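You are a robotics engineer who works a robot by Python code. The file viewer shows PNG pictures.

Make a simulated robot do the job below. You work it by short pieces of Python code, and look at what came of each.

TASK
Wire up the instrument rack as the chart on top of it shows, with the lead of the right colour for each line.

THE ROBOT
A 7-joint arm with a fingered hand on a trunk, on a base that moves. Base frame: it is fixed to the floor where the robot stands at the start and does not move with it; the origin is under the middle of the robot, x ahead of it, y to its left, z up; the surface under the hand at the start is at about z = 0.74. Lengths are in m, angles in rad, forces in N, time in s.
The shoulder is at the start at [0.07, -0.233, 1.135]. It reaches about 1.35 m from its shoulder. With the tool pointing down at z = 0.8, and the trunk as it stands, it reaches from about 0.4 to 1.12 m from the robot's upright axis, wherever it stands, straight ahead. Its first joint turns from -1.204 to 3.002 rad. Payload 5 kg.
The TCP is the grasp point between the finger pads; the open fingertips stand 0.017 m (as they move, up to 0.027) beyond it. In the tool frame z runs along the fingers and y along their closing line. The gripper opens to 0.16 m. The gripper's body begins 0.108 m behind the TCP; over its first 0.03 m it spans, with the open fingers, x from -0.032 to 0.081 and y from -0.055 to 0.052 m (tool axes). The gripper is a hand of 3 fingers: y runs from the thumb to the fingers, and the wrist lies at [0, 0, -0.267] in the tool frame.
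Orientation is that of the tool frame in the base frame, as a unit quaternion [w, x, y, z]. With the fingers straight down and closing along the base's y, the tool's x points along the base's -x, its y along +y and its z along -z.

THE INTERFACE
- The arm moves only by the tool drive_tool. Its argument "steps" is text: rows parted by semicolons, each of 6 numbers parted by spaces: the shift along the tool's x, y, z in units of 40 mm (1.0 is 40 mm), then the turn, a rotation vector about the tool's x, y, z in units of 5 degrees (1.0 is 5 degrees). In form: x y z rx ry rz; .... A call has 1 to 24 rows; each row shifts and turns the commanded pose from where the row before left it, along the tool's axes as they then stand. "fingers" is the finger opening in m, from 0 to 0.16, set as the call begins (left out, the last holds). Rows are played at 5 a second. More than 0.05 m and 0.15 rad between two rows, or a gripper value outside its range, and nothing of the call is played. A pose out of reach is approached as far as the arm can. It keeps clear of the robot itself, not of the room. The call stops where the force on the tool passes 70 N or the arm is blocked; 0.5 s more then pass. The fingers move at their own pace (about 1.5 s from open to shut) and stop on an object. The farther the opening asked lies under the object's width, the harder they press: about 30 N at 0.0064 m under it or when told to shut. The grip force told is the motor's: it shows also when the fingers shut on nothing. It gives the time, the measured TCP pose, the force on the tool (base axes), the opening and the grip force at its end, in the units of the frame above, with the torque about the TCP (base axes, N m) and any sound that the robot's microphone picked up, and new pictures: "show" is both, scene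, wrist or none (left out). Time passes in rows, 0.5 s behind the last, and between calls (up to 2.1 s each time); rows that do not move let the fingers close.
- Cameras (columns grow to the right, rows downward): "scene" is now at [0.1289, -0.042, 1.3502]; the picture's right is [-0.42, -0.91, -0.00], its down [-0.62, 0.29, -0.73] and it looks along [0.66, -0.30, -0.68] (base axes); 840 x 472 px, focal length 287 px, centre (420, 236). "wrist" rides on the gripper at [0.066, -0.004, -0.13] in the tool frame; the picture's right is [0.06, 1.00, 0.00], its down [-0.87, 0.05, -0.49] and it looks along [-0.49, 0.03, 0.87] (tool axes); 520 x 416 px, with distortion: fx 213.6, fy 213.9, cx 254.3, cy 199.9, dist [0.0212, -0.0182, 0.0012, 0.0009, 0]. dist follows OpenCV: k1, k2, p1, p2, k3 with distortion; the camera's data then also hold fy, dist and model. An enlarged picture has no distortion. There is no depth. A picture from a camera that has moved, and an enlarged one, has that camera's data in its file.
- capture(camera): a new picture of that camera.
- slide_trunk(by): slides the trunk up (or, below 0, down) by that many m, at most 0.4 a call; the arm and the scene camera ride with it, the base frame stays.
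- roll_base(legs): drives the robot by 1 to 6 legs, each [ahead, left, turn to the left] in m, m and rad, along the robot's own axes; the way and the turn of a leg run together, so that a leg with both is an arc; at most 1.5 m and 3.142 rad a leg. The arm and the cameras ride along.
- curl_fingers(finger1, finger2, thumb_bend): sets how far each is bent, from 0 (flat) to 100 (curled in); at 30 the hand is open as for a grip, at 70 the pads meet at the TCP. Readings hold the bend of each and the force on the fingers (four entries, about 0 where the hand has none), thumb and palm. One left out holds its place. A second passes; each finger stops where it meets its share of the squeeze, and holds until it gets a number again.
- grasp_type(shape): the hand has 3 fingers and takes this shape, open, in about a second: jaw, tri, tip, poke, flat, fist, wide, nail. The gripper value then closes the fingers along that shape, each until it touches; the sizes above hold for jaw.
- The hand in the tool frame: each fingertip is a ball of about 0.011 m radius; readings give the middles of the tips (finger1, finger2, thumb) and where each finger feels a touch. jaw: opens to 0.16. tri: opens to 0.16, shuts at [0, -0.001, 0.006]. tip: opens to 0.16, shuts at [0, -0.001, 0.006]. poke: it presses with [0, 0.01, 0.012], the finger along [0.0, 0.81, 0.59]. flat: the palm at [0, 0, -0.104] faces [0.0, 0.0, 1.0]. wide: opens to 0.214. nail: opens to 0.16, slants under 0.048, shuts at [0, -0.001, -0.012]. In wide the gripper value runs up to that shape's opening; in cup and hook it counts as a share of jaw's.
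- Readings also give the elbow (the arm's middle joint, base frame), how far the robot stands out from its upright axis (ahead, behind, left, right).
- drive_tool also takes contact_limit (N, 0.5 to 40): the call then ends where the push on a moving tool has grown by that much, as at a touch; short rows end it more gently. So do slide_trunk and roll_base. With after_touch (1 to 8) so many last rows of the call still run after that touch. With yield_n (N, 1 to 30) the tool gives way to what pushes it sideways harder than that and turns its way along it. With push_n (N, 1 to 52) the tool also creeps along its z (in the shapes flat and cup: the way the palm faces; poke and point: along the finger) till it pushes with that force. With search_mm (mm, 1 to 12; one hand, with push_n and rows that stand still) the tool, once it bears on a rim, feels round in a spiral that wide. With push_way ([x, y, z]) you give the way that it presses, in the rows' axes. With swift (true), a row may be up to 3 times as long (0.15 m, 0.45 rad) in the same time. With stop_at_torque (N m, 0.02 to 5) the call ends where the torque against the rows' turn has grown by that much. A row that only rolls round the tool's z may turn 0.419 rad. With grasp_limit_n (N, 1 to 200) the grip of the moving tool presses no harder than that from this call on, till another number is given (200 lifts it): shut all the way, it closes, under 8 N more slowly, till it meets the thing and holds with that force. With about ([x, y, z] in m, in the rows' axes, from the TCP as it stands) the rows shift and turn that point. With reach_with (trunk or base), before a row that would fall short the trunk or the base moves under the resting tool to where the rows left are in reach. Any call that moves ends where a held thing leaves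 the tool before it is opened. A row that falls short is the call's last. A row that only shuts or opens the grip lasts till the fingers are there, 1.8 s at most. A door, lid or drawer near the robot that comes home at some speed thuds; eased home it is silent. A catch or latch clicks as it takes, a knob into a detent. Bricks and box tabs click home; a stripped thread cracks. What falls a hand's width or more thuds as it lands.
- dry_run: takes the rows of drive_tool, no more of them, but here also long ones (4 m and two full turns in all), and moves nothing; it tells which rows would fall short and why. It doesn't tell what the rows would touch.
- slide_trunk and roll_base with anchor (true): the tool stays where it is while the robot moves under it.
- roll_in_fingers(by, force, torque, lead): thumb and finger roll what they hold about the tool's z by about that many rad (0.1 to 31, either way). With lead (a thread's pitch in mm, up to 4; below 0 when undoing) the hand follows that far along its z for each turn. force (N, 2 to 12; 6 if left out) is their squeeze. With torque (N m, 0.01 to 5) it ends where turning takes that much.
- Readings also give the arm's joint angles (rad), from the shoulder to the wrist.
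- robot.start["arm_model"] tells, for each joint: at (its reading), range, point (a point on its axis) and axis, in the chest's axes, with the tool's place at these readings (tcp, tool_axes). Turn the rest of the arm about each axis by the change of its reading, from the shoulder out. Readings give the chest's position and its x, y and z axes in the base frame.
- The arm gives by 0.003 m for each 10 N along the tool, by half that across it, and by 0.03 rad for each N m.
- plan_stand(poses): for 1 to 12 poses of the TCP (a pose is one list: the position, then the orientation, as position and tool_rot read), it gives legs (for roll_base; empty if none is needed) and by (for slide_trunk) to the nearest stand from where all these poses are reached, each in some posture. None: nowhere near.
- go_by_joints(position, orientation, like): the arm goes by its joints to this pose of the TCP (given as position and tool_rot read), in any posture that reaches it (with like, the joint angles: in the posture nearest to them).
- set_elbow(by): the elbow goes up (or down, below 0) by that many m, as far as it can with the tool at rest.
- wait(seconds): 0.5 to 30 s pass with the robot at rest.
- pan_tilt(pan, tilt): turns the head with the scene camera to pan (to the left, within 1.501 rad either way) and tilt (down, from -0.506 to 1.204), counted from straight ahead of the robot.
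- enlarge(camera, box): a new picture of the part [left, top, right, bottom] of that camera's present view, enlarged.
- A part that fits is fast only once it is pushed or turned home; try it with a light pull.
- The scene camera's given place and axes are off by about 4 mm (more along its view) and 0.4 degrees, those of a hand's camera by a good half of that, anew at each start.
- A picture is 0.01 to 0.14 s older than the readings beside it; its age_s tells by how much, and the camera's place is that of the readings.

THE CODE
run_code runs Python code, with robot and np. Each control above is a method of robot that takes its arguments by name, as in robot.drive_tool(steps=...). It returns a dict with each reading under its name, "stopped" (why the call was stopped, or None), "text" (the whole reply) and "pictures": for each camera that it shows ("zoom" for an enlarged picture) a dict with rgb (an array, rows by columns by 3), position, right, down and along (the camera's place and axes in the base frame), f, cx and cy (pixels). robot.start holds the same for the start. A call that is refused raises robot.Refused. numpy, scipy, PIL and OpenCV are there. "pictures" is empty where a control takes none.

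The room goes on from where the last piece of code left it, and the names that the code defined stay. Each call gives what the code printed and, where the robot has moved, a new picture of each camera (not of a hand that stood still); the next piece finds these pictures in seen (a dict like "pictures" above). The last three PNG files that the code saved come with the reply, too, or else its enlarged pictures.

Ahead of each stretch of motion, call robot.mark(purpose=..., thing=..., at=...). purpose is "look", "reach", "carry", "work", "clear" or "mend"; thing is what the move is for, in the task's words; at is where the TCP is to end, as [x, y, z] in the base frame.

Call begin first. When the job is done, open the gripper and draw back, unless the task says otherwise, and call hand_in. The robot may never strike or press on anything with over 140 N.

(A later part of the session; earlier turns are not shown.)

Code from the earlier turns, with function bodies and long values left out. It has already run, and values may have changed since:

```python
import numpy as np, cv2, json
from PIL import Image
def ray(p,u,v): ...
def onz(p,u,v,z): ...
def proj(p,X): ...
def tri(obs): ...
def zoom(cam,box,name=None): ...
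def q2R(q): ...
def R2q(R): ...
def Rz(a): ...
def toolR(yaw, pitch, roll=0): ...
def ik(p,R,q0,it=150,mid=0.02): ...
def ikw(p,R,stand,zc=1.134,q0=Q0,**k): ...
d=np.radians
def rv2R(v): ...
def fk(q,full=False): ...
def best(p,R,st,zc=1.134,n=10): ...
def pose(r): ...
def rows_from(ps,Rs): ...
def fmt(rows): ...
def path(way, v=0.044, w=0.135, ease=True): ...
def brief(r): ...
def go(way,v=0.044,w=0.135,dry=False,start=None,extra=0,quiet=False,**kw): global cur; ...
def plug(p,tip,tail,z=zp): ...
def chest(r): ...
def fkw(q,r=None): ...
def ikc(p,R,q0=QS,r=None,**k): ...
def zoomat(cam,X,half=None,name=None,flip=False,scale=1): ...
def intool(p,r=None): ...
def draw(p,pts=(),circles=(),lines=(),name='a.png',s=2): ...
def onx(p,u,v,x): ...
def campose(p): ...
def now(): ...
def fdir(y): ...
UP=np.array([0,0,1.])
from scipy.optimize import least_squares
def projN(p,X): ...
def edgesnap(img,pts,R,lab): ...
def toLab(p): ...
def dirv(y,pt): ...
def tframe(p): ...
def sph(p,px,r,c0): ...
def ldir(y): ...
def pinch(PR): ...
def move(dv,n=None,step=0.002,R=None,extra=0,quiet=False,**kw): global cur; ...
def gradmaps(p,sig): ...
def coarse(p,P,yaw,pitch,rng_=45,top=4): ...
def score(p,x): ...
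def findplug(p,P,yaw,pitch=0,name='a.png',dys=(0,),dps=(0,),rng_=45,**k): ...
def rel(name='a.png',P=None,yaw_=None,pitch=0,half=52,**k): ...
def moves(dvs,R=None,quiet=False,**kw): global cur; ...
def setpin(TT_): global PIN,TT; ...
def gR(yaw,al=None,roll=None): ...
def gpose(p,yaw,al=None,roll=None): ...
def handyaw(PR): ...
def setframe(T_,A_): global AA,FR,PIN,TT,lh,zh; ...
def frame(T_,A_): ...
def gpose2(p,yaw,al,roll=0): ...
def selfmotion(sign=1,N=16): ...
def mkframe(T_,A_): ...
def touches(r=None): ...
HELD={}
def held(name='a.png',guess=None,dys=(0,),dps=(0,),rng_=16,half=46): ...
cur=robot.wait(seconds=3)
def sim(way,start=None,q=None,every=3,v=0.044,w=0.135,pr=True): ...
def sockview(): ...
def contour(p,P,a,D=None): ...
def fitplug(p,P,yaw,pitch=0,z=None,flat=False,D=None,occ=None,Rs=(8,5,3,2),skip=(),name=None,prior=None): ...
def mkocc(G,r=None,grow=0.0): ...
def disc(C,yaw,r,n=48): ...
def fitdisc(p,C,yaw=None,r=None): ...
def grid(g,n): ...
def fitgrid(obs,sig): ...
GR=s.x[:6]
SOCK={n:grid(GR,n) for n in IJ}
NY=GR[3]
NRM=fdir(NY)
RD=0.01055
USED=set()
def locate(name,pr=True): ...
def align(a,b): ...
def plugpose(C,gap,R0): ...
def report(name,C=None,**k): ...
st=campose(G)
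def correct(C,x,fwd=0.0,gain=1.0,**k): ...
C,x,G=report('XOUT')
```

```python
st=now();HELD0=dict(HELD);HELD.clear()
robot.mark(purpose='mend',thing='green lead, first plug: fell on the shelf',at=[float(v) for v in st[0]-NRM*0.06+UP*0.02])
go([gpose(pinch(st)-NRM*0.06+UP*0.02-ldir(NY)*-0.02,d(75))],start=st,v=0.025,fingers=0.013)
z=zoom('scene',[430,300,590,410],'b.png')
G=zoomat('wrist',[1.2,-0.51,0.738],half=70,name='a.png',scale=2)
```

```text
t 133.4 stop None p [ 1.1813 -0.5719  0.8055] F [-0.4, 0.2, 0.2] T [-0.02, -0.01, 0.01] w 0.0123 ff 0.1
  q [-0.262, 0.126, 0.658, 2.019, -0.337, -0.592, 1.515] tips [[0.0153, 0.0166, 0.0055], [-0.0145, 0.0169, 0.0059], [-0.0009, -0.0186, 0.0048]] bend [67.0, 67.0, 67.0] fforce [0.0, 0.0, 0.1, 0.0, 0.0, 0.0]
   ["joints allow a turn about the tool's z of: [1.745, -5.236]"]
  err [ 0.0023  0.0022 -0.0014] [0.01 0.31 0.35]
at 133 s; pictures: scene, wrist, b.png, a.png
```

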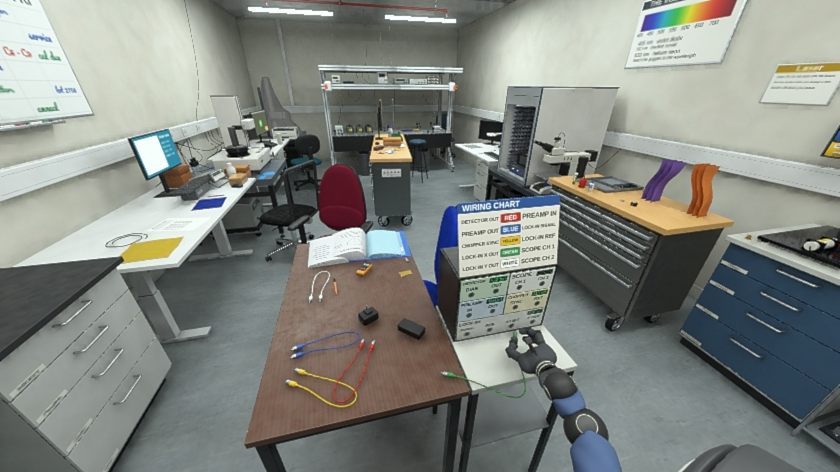

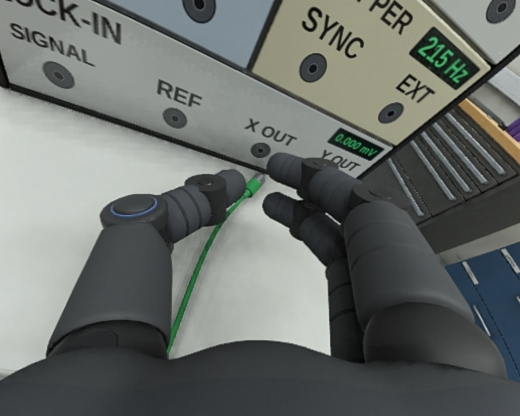

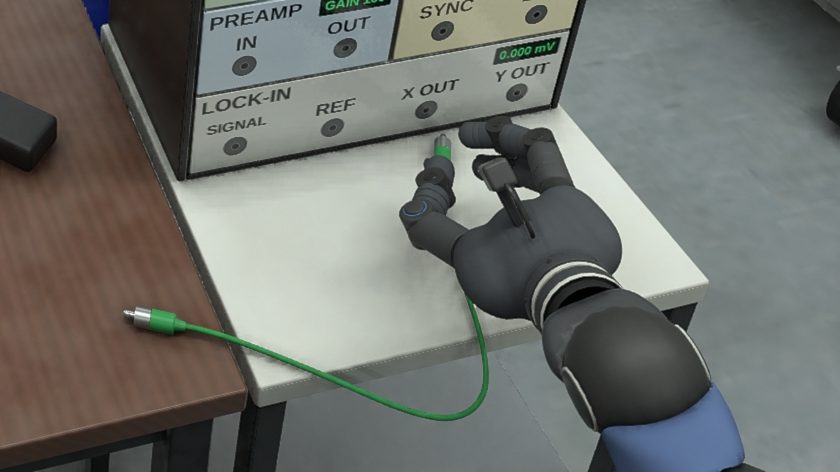

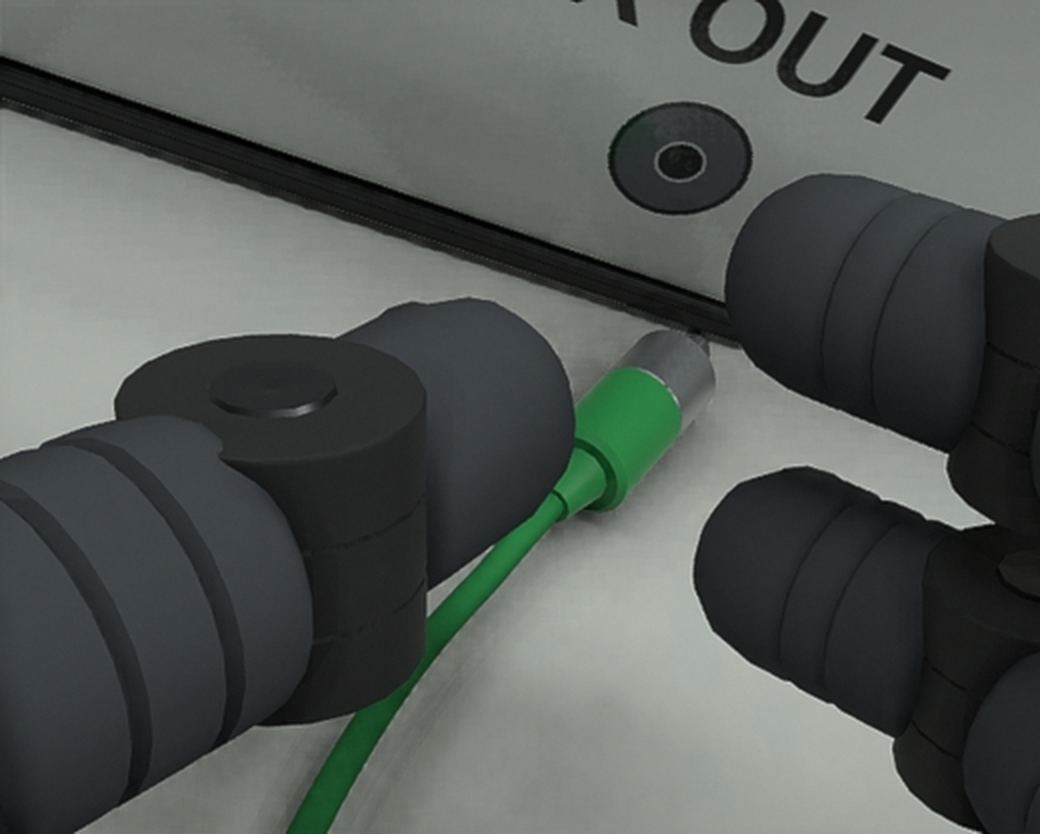

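```python
t0=onz(G,560/2,505/2,0.742);t1=onz(G,700/2,335/2,0.742);yw=np.arctan2(*(t1-t0)[[1,0]]);print(t0,t1,np.degrees(yw))
G=zoomat('wrist',(t0+t1)/2,half=44)
x,q=findplug(G,t0+fdir(yw)*0.038,yw,flat=True,dys=(-4,4),occ=mkocc(G));print(x[:3],np.degrees(x[3]),q,'to panel',(SOCK['XOUT']-x[:3])@NRM)
```

```text
[ 1.2037 -0.5276  0.742 ] [ 1.2309 -0.4862  0.742 ] 56.65145486071964
[ 1.2222 -0.5005  0.7465] 54.308408678793995 (3.63, 0.1, 130) to panel 0.015914515893309836
at 133 s; pictures: a.png
```

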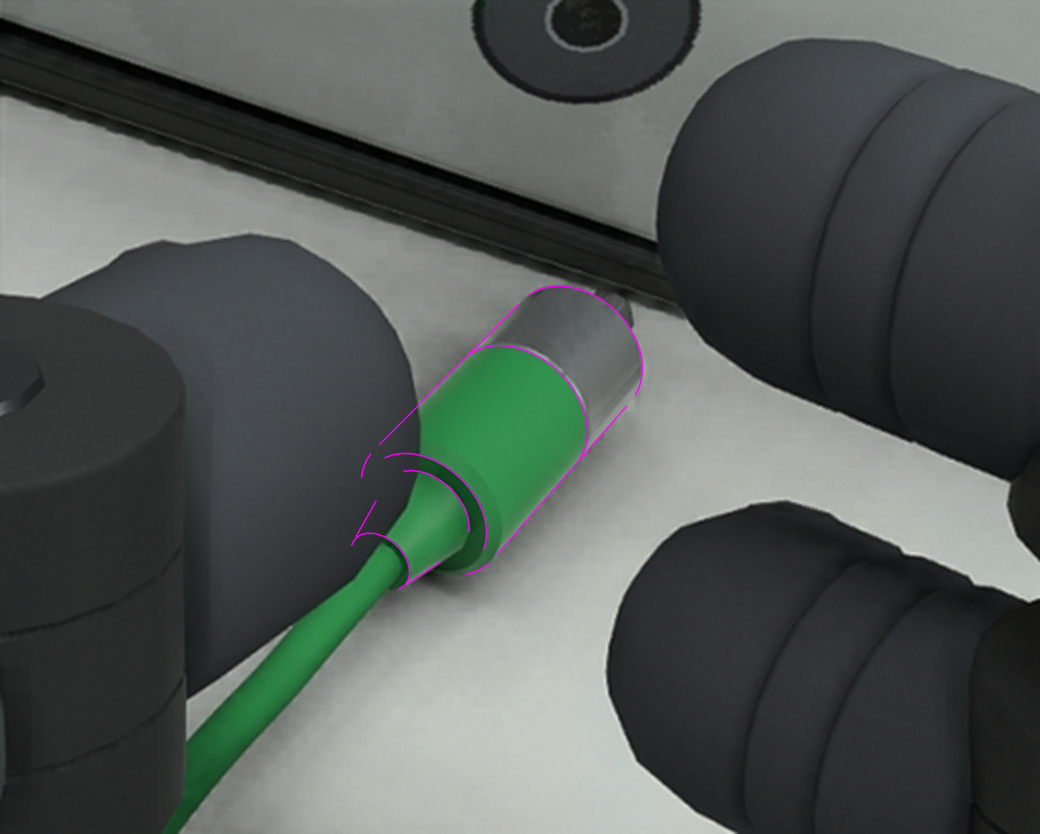

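```python
Tc=np.array([0.0002,-0.0135,0.005]);Ac=np.array([-0.015,0.0125,0.0062])
def mkframe(T_,A_):
    l=(T_-A_)/np.linalg.norm(T_-A_);z=np.array([0,0,1.])-l*l[2];z/=np.linalg.norm(z)
    return l,np.array([np.cross(l,z),l,z]).T,T_-0.0158*l
lh,FR,PIN=mkframe(Tc,Ac);AL=d(69);RL=d(4.5)
dn=-gR(0)[2];print(dn,[(k,round(v*1e3,1)) for k,v in dict(Tn=(Tc+[-0.007,-0.003,0.013])@dn,Td=(Tc+[0,-0.0145,-0.022])@dn+0.0135,An=(Ac+[-0.006,-0.0006,0.0126])@dn).items()])
yaw=x[3];tgt=x[:3]-fdir(yaw)*0.0225+UP*0.005
robot.mark(purpose='mend',thing='green lead, first plug: pick it up again',at=[float(v) for v in gpose(tgt,yaw)[0]])
way=[gpose(tgt+UP*0.022-fdir(yaw)*0.012,yaw)]
sim(way);go(way,start=campose(G),v=0.02,w=0.08)
x,G=rel(P=x[:3],yaw_=yaw,flat=True,occ=mkocc(seen['wrist']) if 0 else None)
```

```text
[-0.8359 -0.4143  0.3601] [('Tn', np.float64(19.0)), ('Td', np.float64(18.8)), ('An', np.float64(19.4))]
3 tcp [ 1.2  -0.54  0.79] q [-0.09 -0.01  0.56  1.93  0.18 -0.65  1.1 ] elbow [ 0.85 -1.2   0.77] wrist [ 1.06 -0.74  0.88] 
4 tcp [ 1.2  -0.53  0.78] q [-0.06 -0.03  0.54  1.91  0.28 -0.64  1.04] elbow [ 0.83 -1.19  0.77] wrist [ 1.05 -0.73  0.88] 
t 135.6 stop None p [ 1.1962 -0.531   0.783 ] F [0.1, -0.1, 0.0] T [0.0, 0.02, -0.01] w 0.0124 ff 0.0
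  q [-0.063, -0.038, 0.545, 1.925, 0.278, -0.63, 1.028] tips [[0.0153, 0.0166, 0.0055], [-0.0145, 0.0169, 0.0059], [-0.0009, -0.0186, 0.0048]] bend [67.0, 67.0, 67.0] fforce [0.0, 0.0, 0.0, 0.0, 0.1, 0.1]
   ["joints allow a turn about the tool's z of: [0.524, -5.061]"]
  err [-0.0013 -0.0023  0.001 ] [ 0.27 -0.35 -0.01]
plug front [ 1.2214 -0.5022  0.7452] yaw,pitch [54.5  0. ] fit (3.05, 0.18, 120) | pinch rel front f,l,u mm [-36.    0.3  28.3] hand yaw 54.3
at 136 s; pictures: scene, wrist, a.png
```

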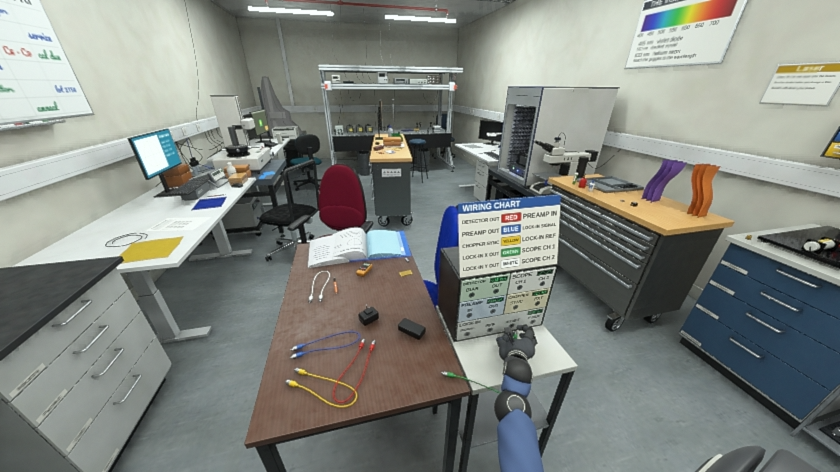

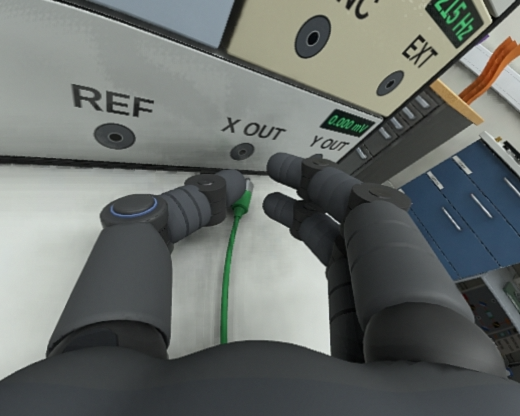

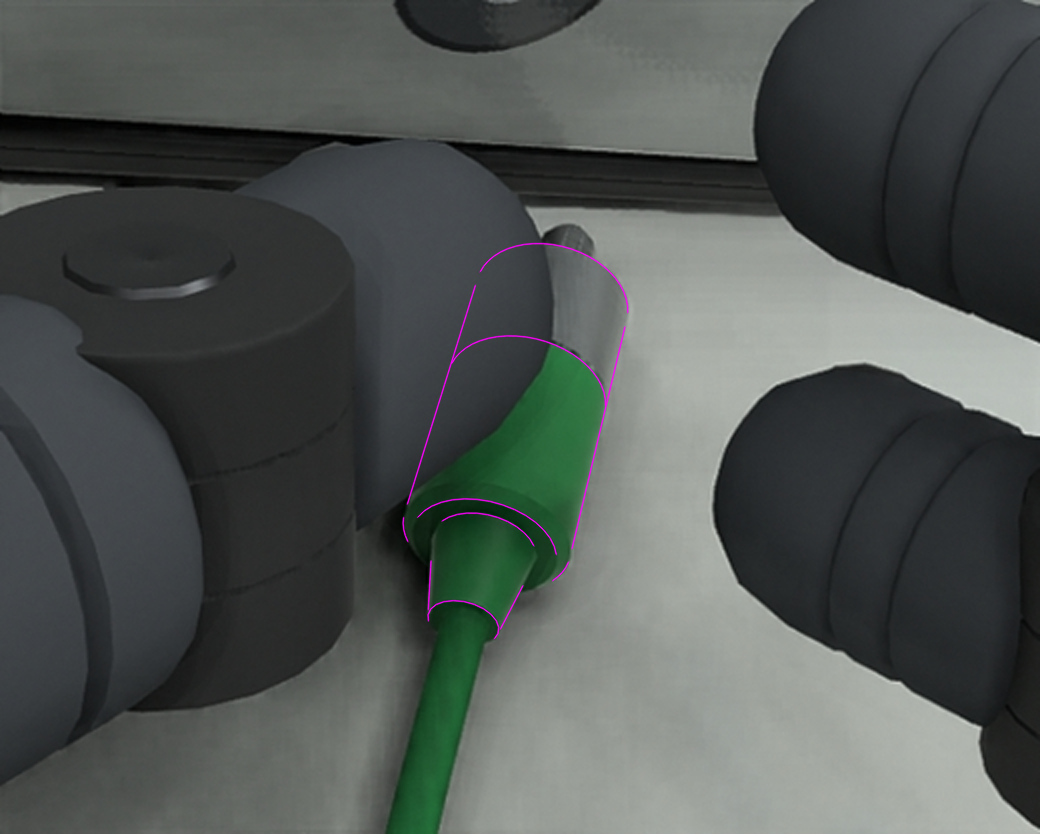

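```python
yaw=x[3];tgt=x[:3]-fdir(yaw)*0.0225+ldir(yaw)*0.001
go([gpose(tgt+UP*0.016-fdir(yaw)*0.003,yaw),gpose(tgt+UP*0.009,yaw)],start=campose(G),v=0.010,quiet=True)
move(-UP*0.006,step=0.0015,contact_limit=3)
x,G=rel(flat=True,name='b.png')
moves([-UP*0.0012,-UP*0.001,UP*0,UP*0,UP*0],fingers=0.0,grasp_limit_n=2)
x,G=held()
```

```text
t 138.1 stop stopped in row 4: the force on the tool changed by as much as was asked; the commanded pose now lies on the row's line, as far along as the tool got p [ 1.2041 -0.5187  0.7604] F [-0.1, -0.5, 1.5] T [0.05, -0.03, 0.01] w 0.0131 ff 0.0
  q [-0.051, -0.021, 0.545, 1.868, 0.271, -0.604, 1.047] tips [[0.0153, 0.0166, 0.0055], [-0.0145, 0.0169, 0.0059], [-0.0002, -0.0175, 0.0039]] bend [67.0, 67.0, 66.0] fforce [0.0, 0.1, 0.1, 0.0, 1.2, 0.0]
   ['touch: [-, -, [-0.0072, -0.027, 0.0109]]', "joints allow a turn about the tool's z of: [0.524, -5.061]", "stopped in row 4: the force on the tool changed by as much as was asked; the commanded pose now lies on the row's line, as far along as the tool got"]
plug front [ 1.221  -0.5015  0.7456] yaw,pitch [54.3  0. ] fit (3.78, 0.21, 142) | pinch rel front f,l,u mm [-22.4   0.2   6.4] hand yaw 54.3
t 139.4 stop None p [ 1.2036 -0.5187  0.7607] F [0.1, -0.5, 1.6] T [-0.01, -0.03, -0.03] w 0.0042 ff 2.0
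  q [-0.051, -0.021, 0.543, 1.866, 0.272, -0.6, 1.045] tips [[0.0153, 0.0101, 0.0063], [-0.0151, 0.0142, 0.0066], [-0.0004, -0.0136, 0.0044]] bend [70.0, 68.0, 68.0] fforce [0.1, 2.6, 0.0, 0.0, 1.8, 0.1]
   ['mean force: [0.3, -0.39, 1.42]', 'touch: [-, [-0.0141, 0.0057, 0.0093], [-0.0082, -0.0071, 0.0064]]', "joints allow a turn about the tool's z of: [0.524, -5.061]"]
held: P [-0.005   0.002   0.0286] a [0.3382 0.128  0.9323] alpha 69.1 side 1.3 | world [ 1.2211 -0.5017  0.7471] [55.7 -0.1] (3.21, 0.18, 114) chord 14.4 grip at s=21.8 off-axis [-0.4  0.3  1.2]
at 139 s; pictures: scene, wrist, b.png, a.png
```

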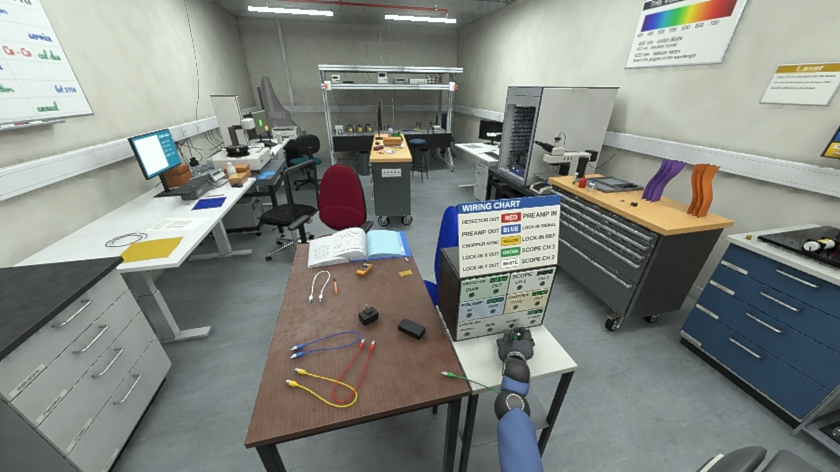

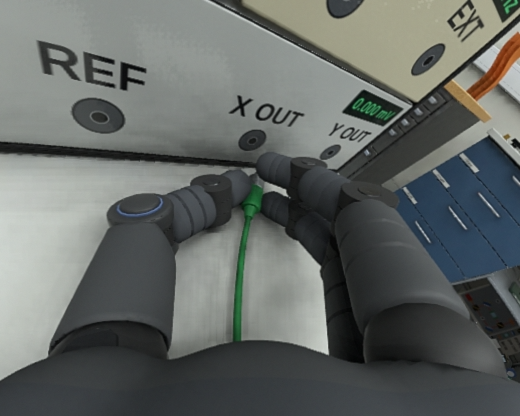

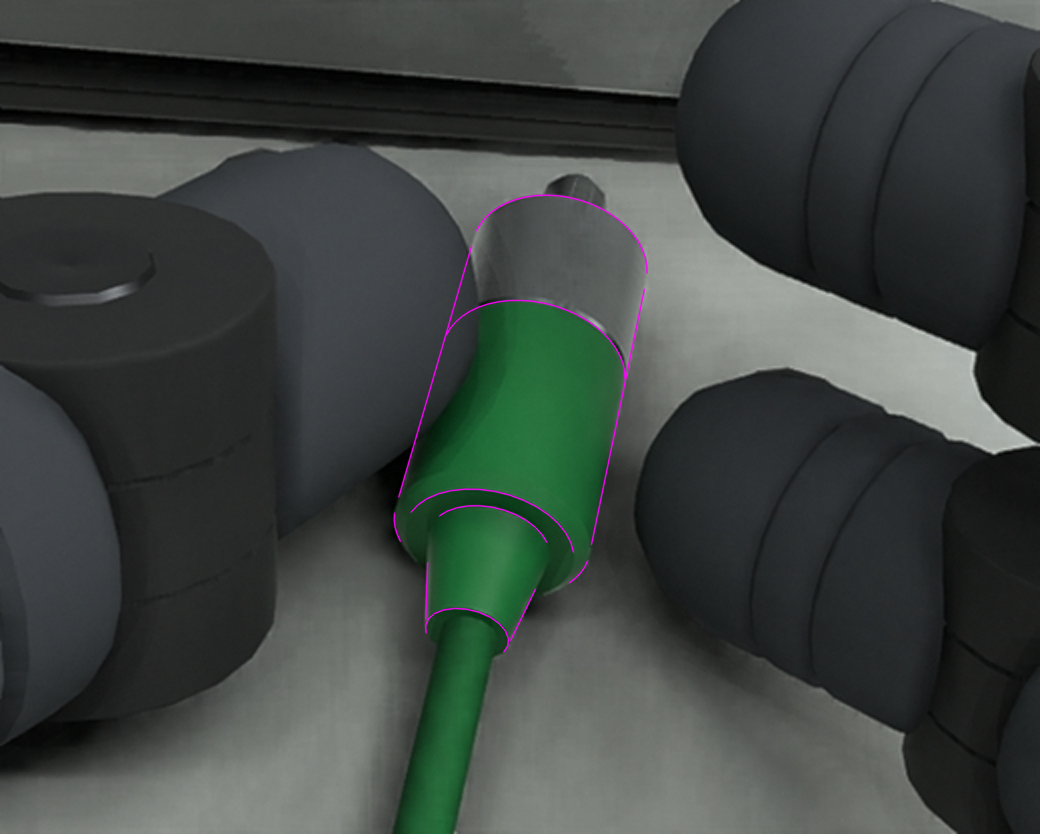

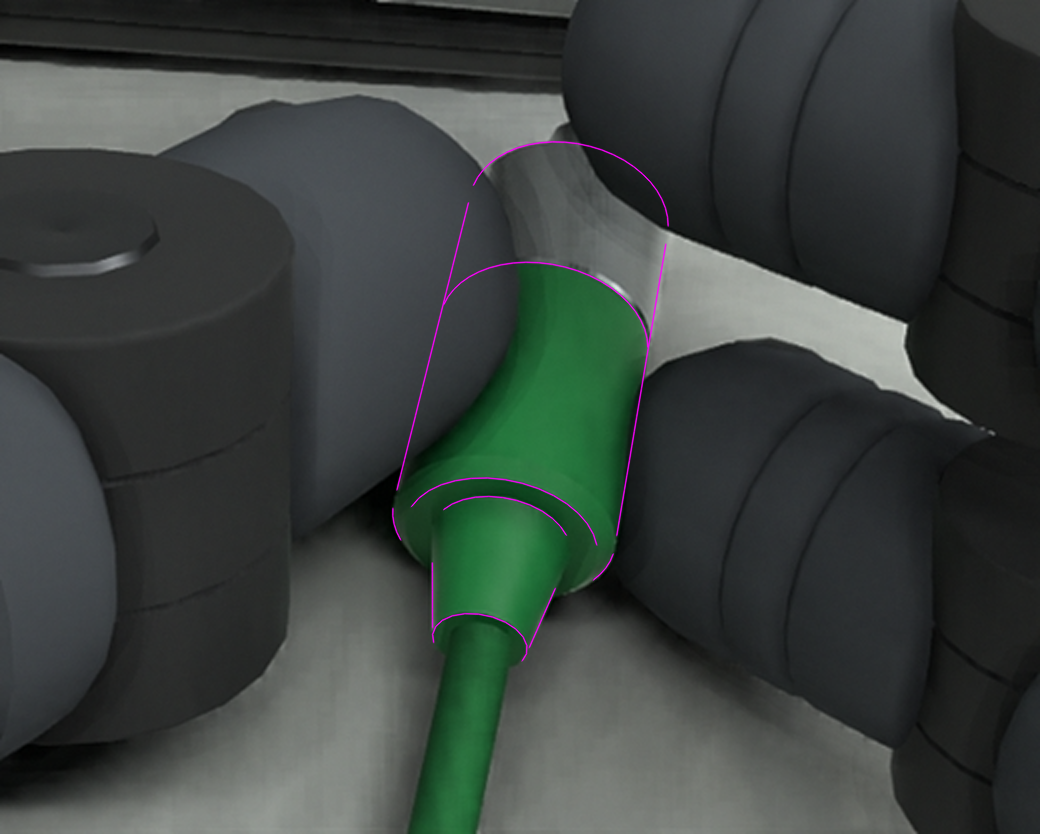

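```python
def wedge():
    t=np.array(cur['fingertips']);a=HELD['a'];v=[]
    for k in(1,2):
        w=t[k]-HELD['P'];v.append(w-a*(w@a))
    return round(90-np.degrees(np.arccos(v[0]@v[1]/np.linalg.norm(v[0])/np.linalg.norm(v[1])))/2,1),np.round(np.linalg.norm(v,axis=1)*1e3,1)
print(wedge())
st=now();pf=st[0]+st[1]@np.array(cur['fingertips'][1]);Rr=rv2R(fdir(handyaw(st))*d(-2.0))
go([(pf+Rr@(st[0]-pf)-UP*0.001,Rr@st[1])],start=st,v=0.001,w=0.02,extra=2)
x,G=held();print(wedge())
```

```text
(np.float64(18.5), array([15.3, 17.9]))
t 140.3 stop None p [ 1.2033 -0.5189  0.7593] F [-0.1, 1.2, 5.3] T [0.09, 0.07, 0.02] w 0.0026 ff 2.1
  q [-0.051, -0.019, 0.532, 1.861, 0.295, -0.593, 1.009] tips [[0.0153, 0.0101, 0.0063], [-0.0151, 0.0142, 0.0066], [-0.0005, -0.013, 0.0054]] bend [70.0, 68.0, 69.0] fforce [0.0, 3.1, 0.1, 0.0, 7.7, 0.0]
   ['mean force: [-0.2, 1.18, 5.96]', 'touch: [-, [-0.0129, 0.0064, 0.0073], [-0.0067, -0.0173, 0.0093]]', "joints allow a turn about the tool's z of: [0.524, -5.061]"]
  err [0.0008 0.0006 0.0002] [0.31 0.09 0.02]
held: P [-0.005   0.0025  0.0284] a [0.3343 0.1287 0.9336] alpha 69.3 side 1.2 | world [ 1.2224 -0.5018  0.7458] [55.6 -0.2] (3.08, 0.21, 113) chord 24.6 grip at s=21.4 off-axis [-4.7  3.2 -0.3]
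(np.float64(17.5), array([14.8, 17.6]))
at 140 s; pictures: scene, wrist, a.png
```

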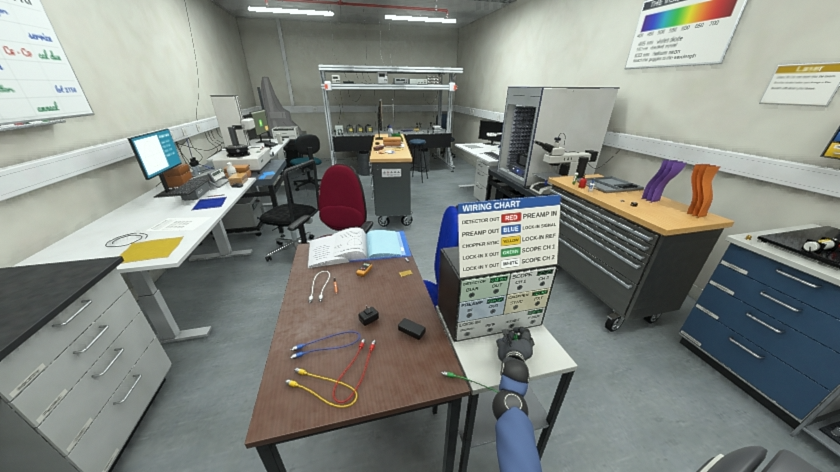

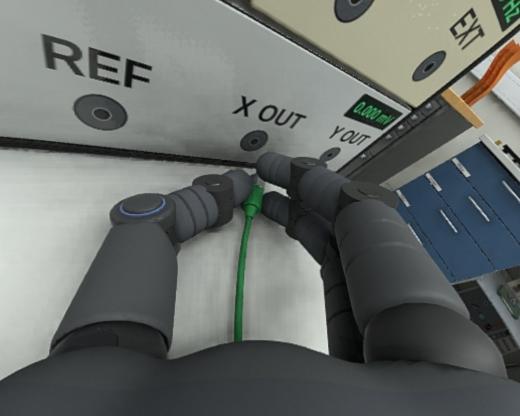

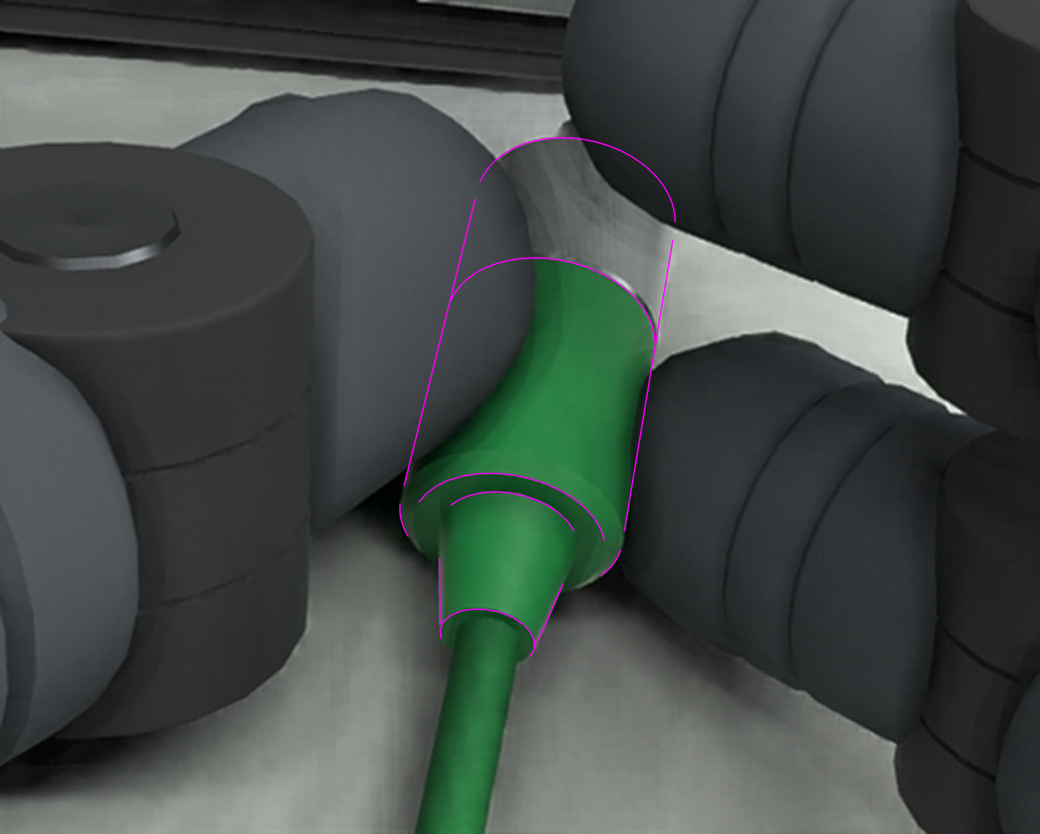

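```python
robot.mark(purpose='carry',thing='green lead to LOCK-IN X OUT',at=[1.205,-0.52,0.785])
moves([UP*0,UP*0.002,UP*0.004],fingers=0.0,grasp_limit_n=6,quiet=True)
st=now();C=SOCK['XOUT'];Rg=gR(NY)
p1=gpose(pinch(st)+UP*0.014-NRM*0.008,d(66));p2=plugpose(C,0.019,Rg)
go([p1,p2],start=st,v=0.012,w=0.08)
C,x,G=report('XOUT');print(wedge())
```

```text
t 143.3 stop None p [ 1.2059 -0.5279  0.785 ] F [0.2, -0.2, -1.1] T [0.05, 0.0, -0.02] w 0.0028 ff 5.5
  q [-0.216, 0.25, 0.689, 1.861, -0.543, -0.457, 1.56] tips [[0.0144, 0.0066, 0.0048], [-0.015, 0.0132, 0.0068], [-0.0007, -0.013, 0.0038]] bend [72.0, 68.0, 69.0] fforce [0.0, 4.5, 0.1, 0.1, 4.6, 0.0]
   ['touch: [-, [-0.013, 0.0052, 0.0075], [-0.0076, -0.0067, 0.0057]]', "joints allow a turn about the tool's z of: [2.094, -5.411]"]
  err [ 0.0037 -0.0004  0.0008] [ 0.07  0.03 -0.26]
sockets seen ['SYNC', 'EXT', 'SIGNAL', 'REF'] shift mm [ 0.4 -0.5  1.6] worst 1.1
held: P [-0.0054  0.0024  0.0287] a [0.3547 0.1411 0.9243] alpha 67.8 side 1.2 | world [ 1.212  -0.5043  0.7724] [85.7  1.5] (2.78, 0.08, 94) chord 13.2 grip at s=22.7 off-axis [-1.4  0.   3. ]
pin tip rel socket: in -10.8 left -2.5 up 0.1 mm; yaw err -0.5 pitch 1.5
(np.float64(21.4), array([14.1, 18.1]))
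at 143 s; pictures: scene, wrist, a.png
```

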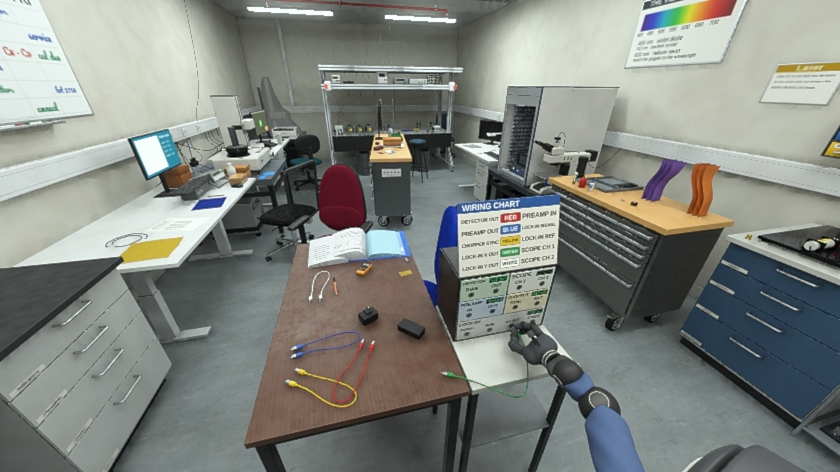

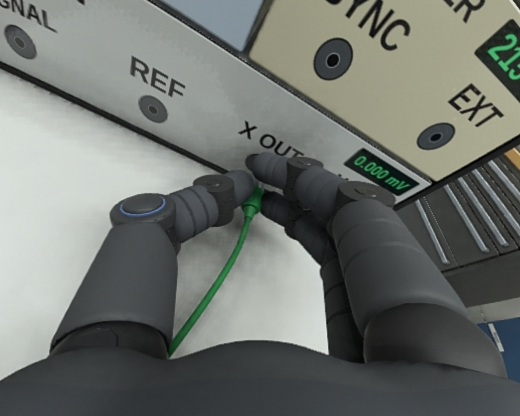

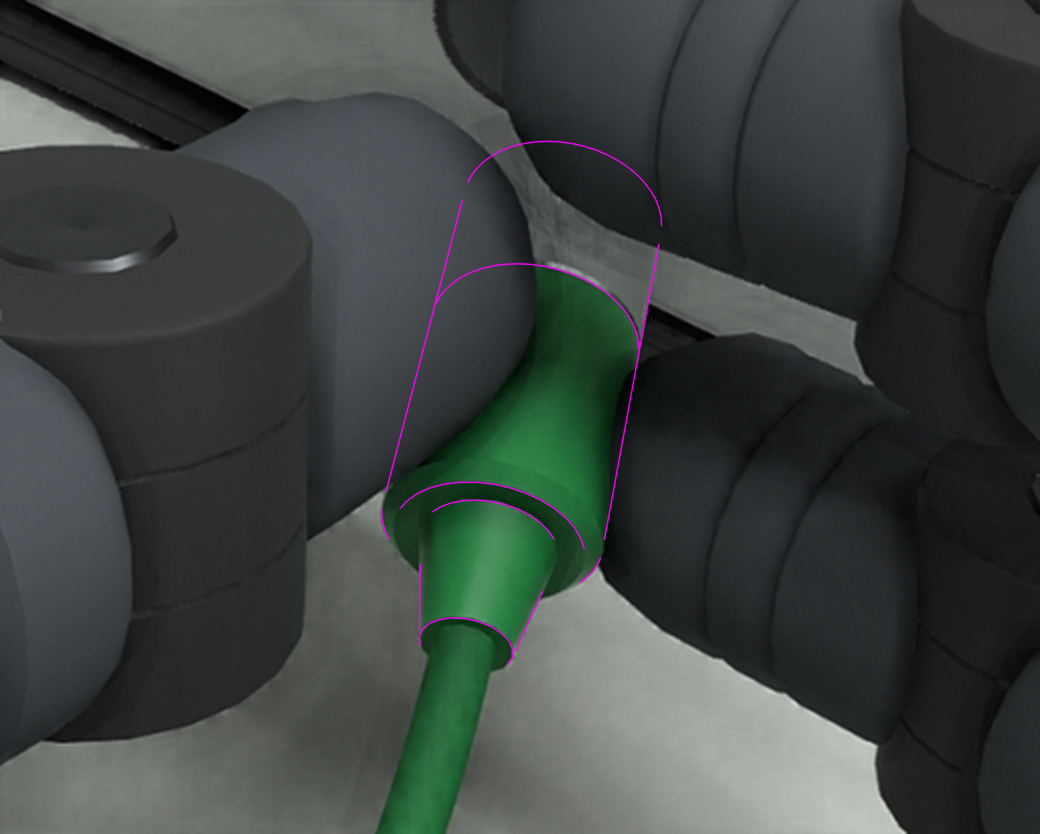

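```python
Gs=zoomat('wrist',C,half=44)
dd=disc(C,NY,RD);draw(Gs,pts=[C],lines=[np.vstack([dd,dd[:1]])],name='a.png')
Zs=zoomat('scene',C)
off=[]
for n in('SYNC','EXT','REF','SIGNAL','PREOUT'):
    x_,uv,g=fitdisc(Zs,SOCK[n],NY);off.append(uv-projN(Zs,SOCK[n])[0]);print(n,off[-1],g)
Zc=dict(Zs);o=np.mean(off[:3],0);Zc['cx']+=o[0];Zc['cy']+=o[1]
sh=SOCK['XOUT']-C;a=dirv(*x[3:]);dd=disc(SOCK['XOUT'],NY,RD)
im=draw(Zc,pts=[x[:3]+sh+a*.009],lines=[c for n,c in contour(Zc,x[:3]+sh,a)]+[np.vstack([dd,dd[:1]])],name=None,s=5)
u,v=(projN(Zc,x[:3]+sh)[0]*5).astype(int);Image.fromarray(im[v-350:v+450,u-450:u+550]).save('b.png')
```

```text
SYNC [-13.9014   5.5199] 1.0
EXT [-14.5313   5.9728] 1.0
REF [-14.4708   5.4996] 1.0
SIGNAL [-14.5282   5.2799] 1.0
PREOUT [-13.8196   5.0863] 1.0
at 143 s; pictures: a.png, b.png
```

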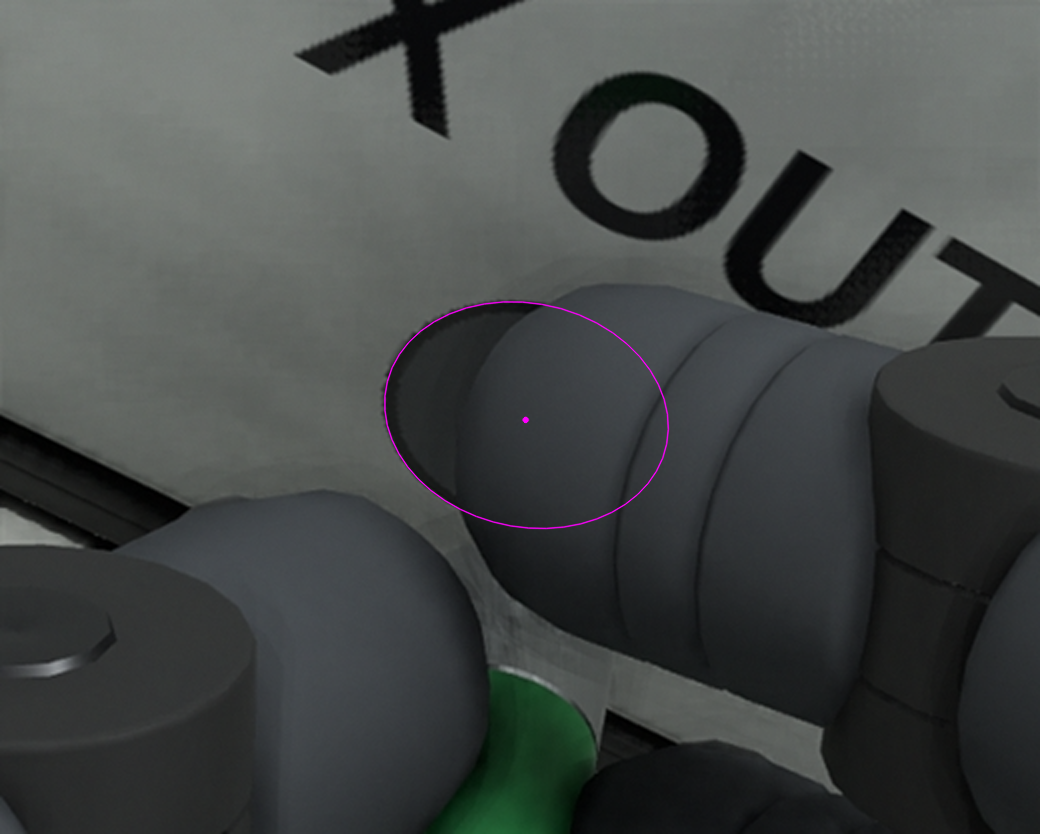

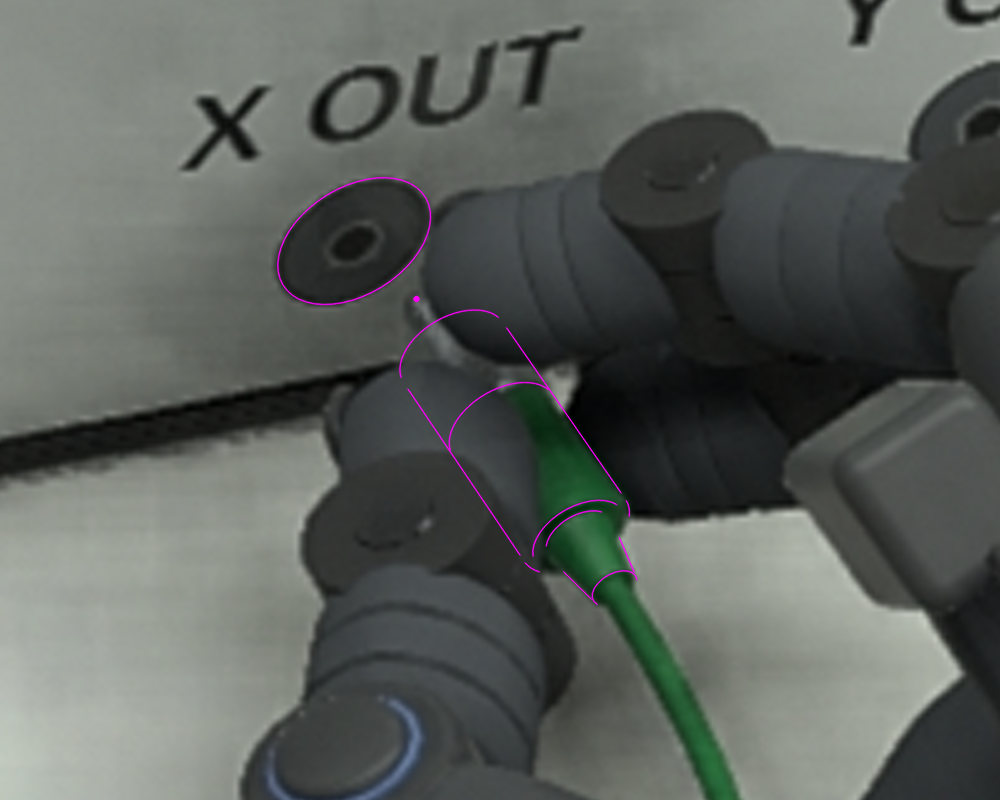

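```python
st=campose(G);go([plugpose(C,0.0125,st[1])],start=st,v=0.005,w=0.03,extra=1,quiet=True)
C,x,G=report('XOUT');print(wedge())
v=C-(x[:3]+dirv(*x[3:])*0.009);v-=NRM*(v@NRM)
if np.linalg.norm(v)>0.0006:
    correct(C,x,quiet=True);C,x,G=report('XOUT')
robot.mark(purpose='work',thing='green plug into LOCK-IN X OUT',at=[float(v) for v in np.array(cur['position'])+NRM*0.012])
move(NRM*0.0065,step=0.0008,contact_limit=1.5,extra=2)
C,x,G=report('XOUT');print(wedge())
```

```text
sockets seen ['SYNC', 'EXT', 'SIGNAL', 'REF'] shift mm [0.5 0.2 0. ] worst 0.6
held: P [-0.0056  0.0023  0.0292] a [0.3512 0.1519 0.9239] alpha 67.7 side 0.5 | world [ 1.2093 -0.4961  0.7695] [85.9 -0. ] (2.82, 0.14, 101) chord 13.8 grip at s=22.9 off-axis [-1.3  0.1  3.8]
pin tip rel socket: in -3.6 left 0.8 up -1.4 mm; yaw err -0.3 pitch -0.0
(np.float64(22.1), array([14.5, 18.6]))
sockets seen ['SYNC', 'EXT', 'SIGNAL', 'REF'] shift mm [ 0.8 -0.2  1.5] worst 1.0
held: P [-0.0057  0.0022  0.0292] a [0.3472 0.1559 0.9248] alpha 67.8 side 0.2 | world [ 1.2098 -0.4968  0.7728] [85.6 -0.1] (2.87, 0.17, 106) chord 11.9 grip at s=22.9 off-axis [-0.8  0.1  3.7]
pin tip rel socket: in -3.9 left 0.6 up 0.4 mm; yaw err -0.6 pitch -0.1
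t 146.6 stop stopped in row 8: the held thing left the tool; the commanded pose is now the measured one p [ 1.2053 -0.516   0.7859] F [0.1, -0.4, -0.2] T [0.0, 0.0, 0.04] w 0.0001 ff 6.0
  q [-0.197, 0.276, 0.679, 1.847, -0.565, -0.489, 1.578] tips [[0.0157, 0.0056, 0.0051], [-0.0157, 0.0067, 0.0053], [-0.0001, -0.0086, 0.0032]] bend [72.0, 72.0, 71.0] fforce [0.0, 0.0, 0.1, 0.1, 0.0, 0.1]
   ["joints allow a turn about the tool's z of: [2.094, -5.411]", 'stopped in row 8: the held thing left the tool; the commanded pose is now the measured one']
sockets seen ['SYNC', 'EXT', 'REF'] shift mm [1.2 0.3 0.5] worst 0.8
held: P [ 0.0012 -0.0023  0.0151] a [0.238  0.0995 0.9662] alpha 75.2 side -0.2 | world [ 1.2038 -0.502   0.7808] [85.7 -7.6] (0.85, 0.19, 27) 
pin tip rel socket: in -10.1 left 6.5 up 8.2 mm; yaw err -0.5 pitch -7.6
(np.float64(18.2), array([17.4,  5.3]))
at 147 s; pictures: scene, wrist, a.png
```

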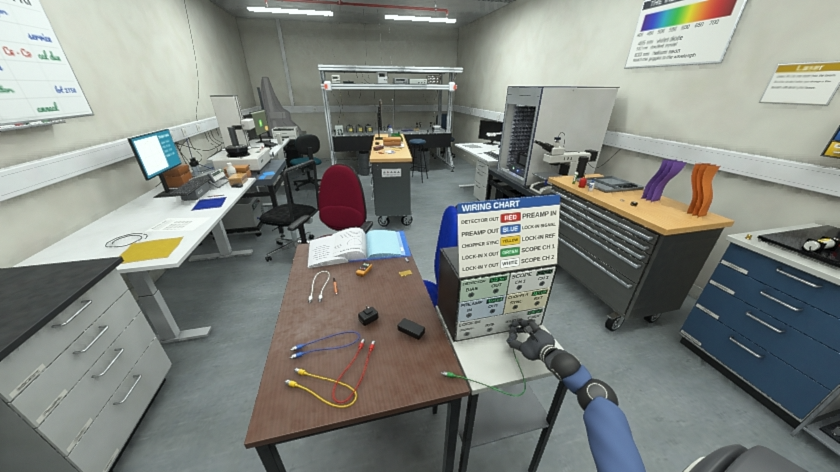

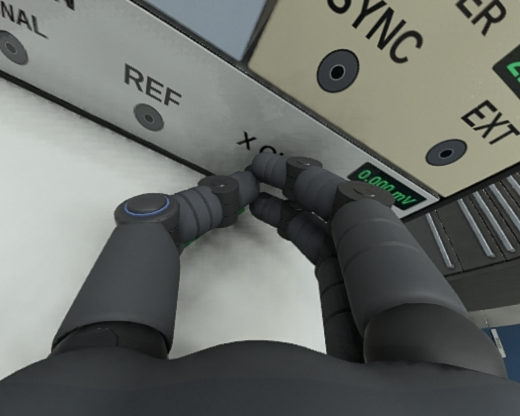

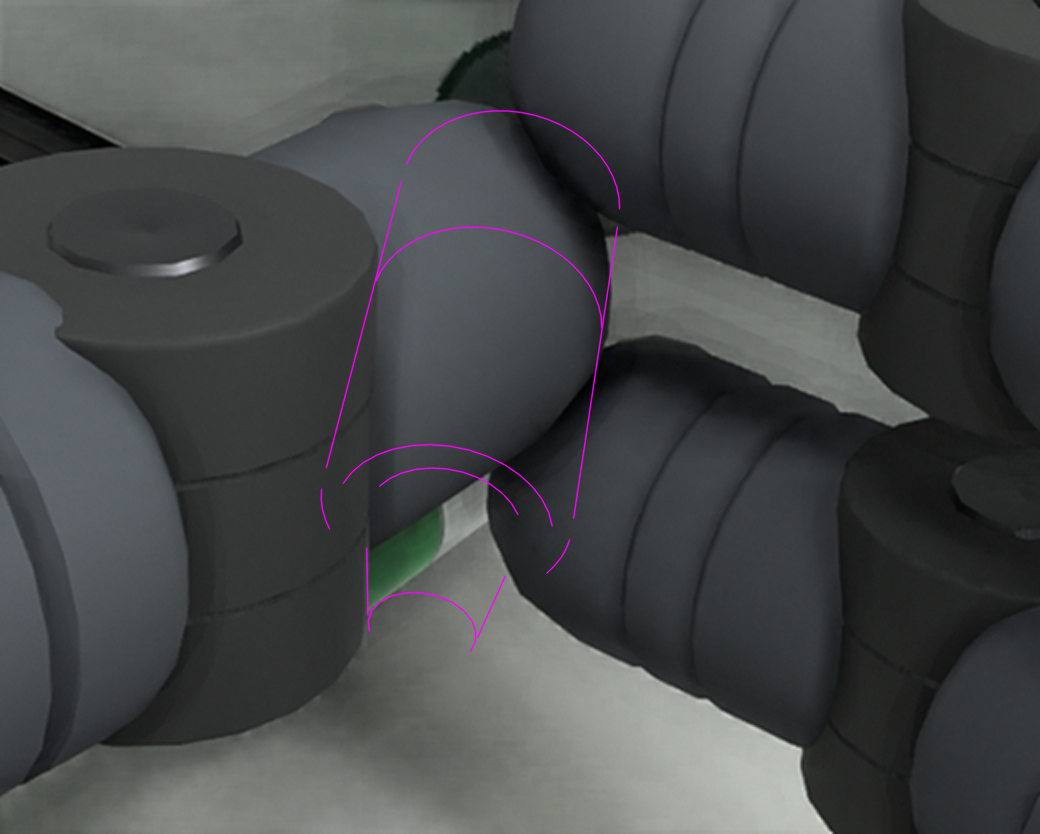

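```python
st=now();HELD.clear()
robot.mark(purpose='mend',thing='green lead, first plug: fell on the shelf',at=[float(v) for v in st[0]-NRM*0.035+UP*0.005])
go([gpose(pinch(st)-NRM*0.035+UP*0.006+ldir(NY)*0.022,d(58))],start=st,v=0.02,w=0.1,fingers=0.013)
z=zoom('scene',[430,300,590,410],'b.png')
G=zoomat('wrist',[1.2,-0.51,0.746],half=70,name='a.png',scale=2)
```

```text
t 148.3 stop None p [ 1.1796 -0.5473  0.7926] F [0.0, 1.0, -0.1] T [0.0, 0.01, -0.02] w 0.0119 ff 0.2
  q [-0.11, -0.042, 0.553, 1.986, 0.188, -0.663, 1.07] tips [[0.0149, 0.0163, 0.0061], [-0.0148, 0.0166, 0.0075], [-0.001, -0.0187, 0.0053]] bend [67.0, 67.0, 67.0] fforce [0.0, 0.1, 0.0, 0.0, 0.1, 0.0]
   ["joints allow a turn about the tool's z of: [0.524, -4.887]"]
  err [-0.0006  0.0005  0.0002] [ 0.   -0.14 -0.03]
at 148 s; pictures: scene, wrist, b.png, a.png
```

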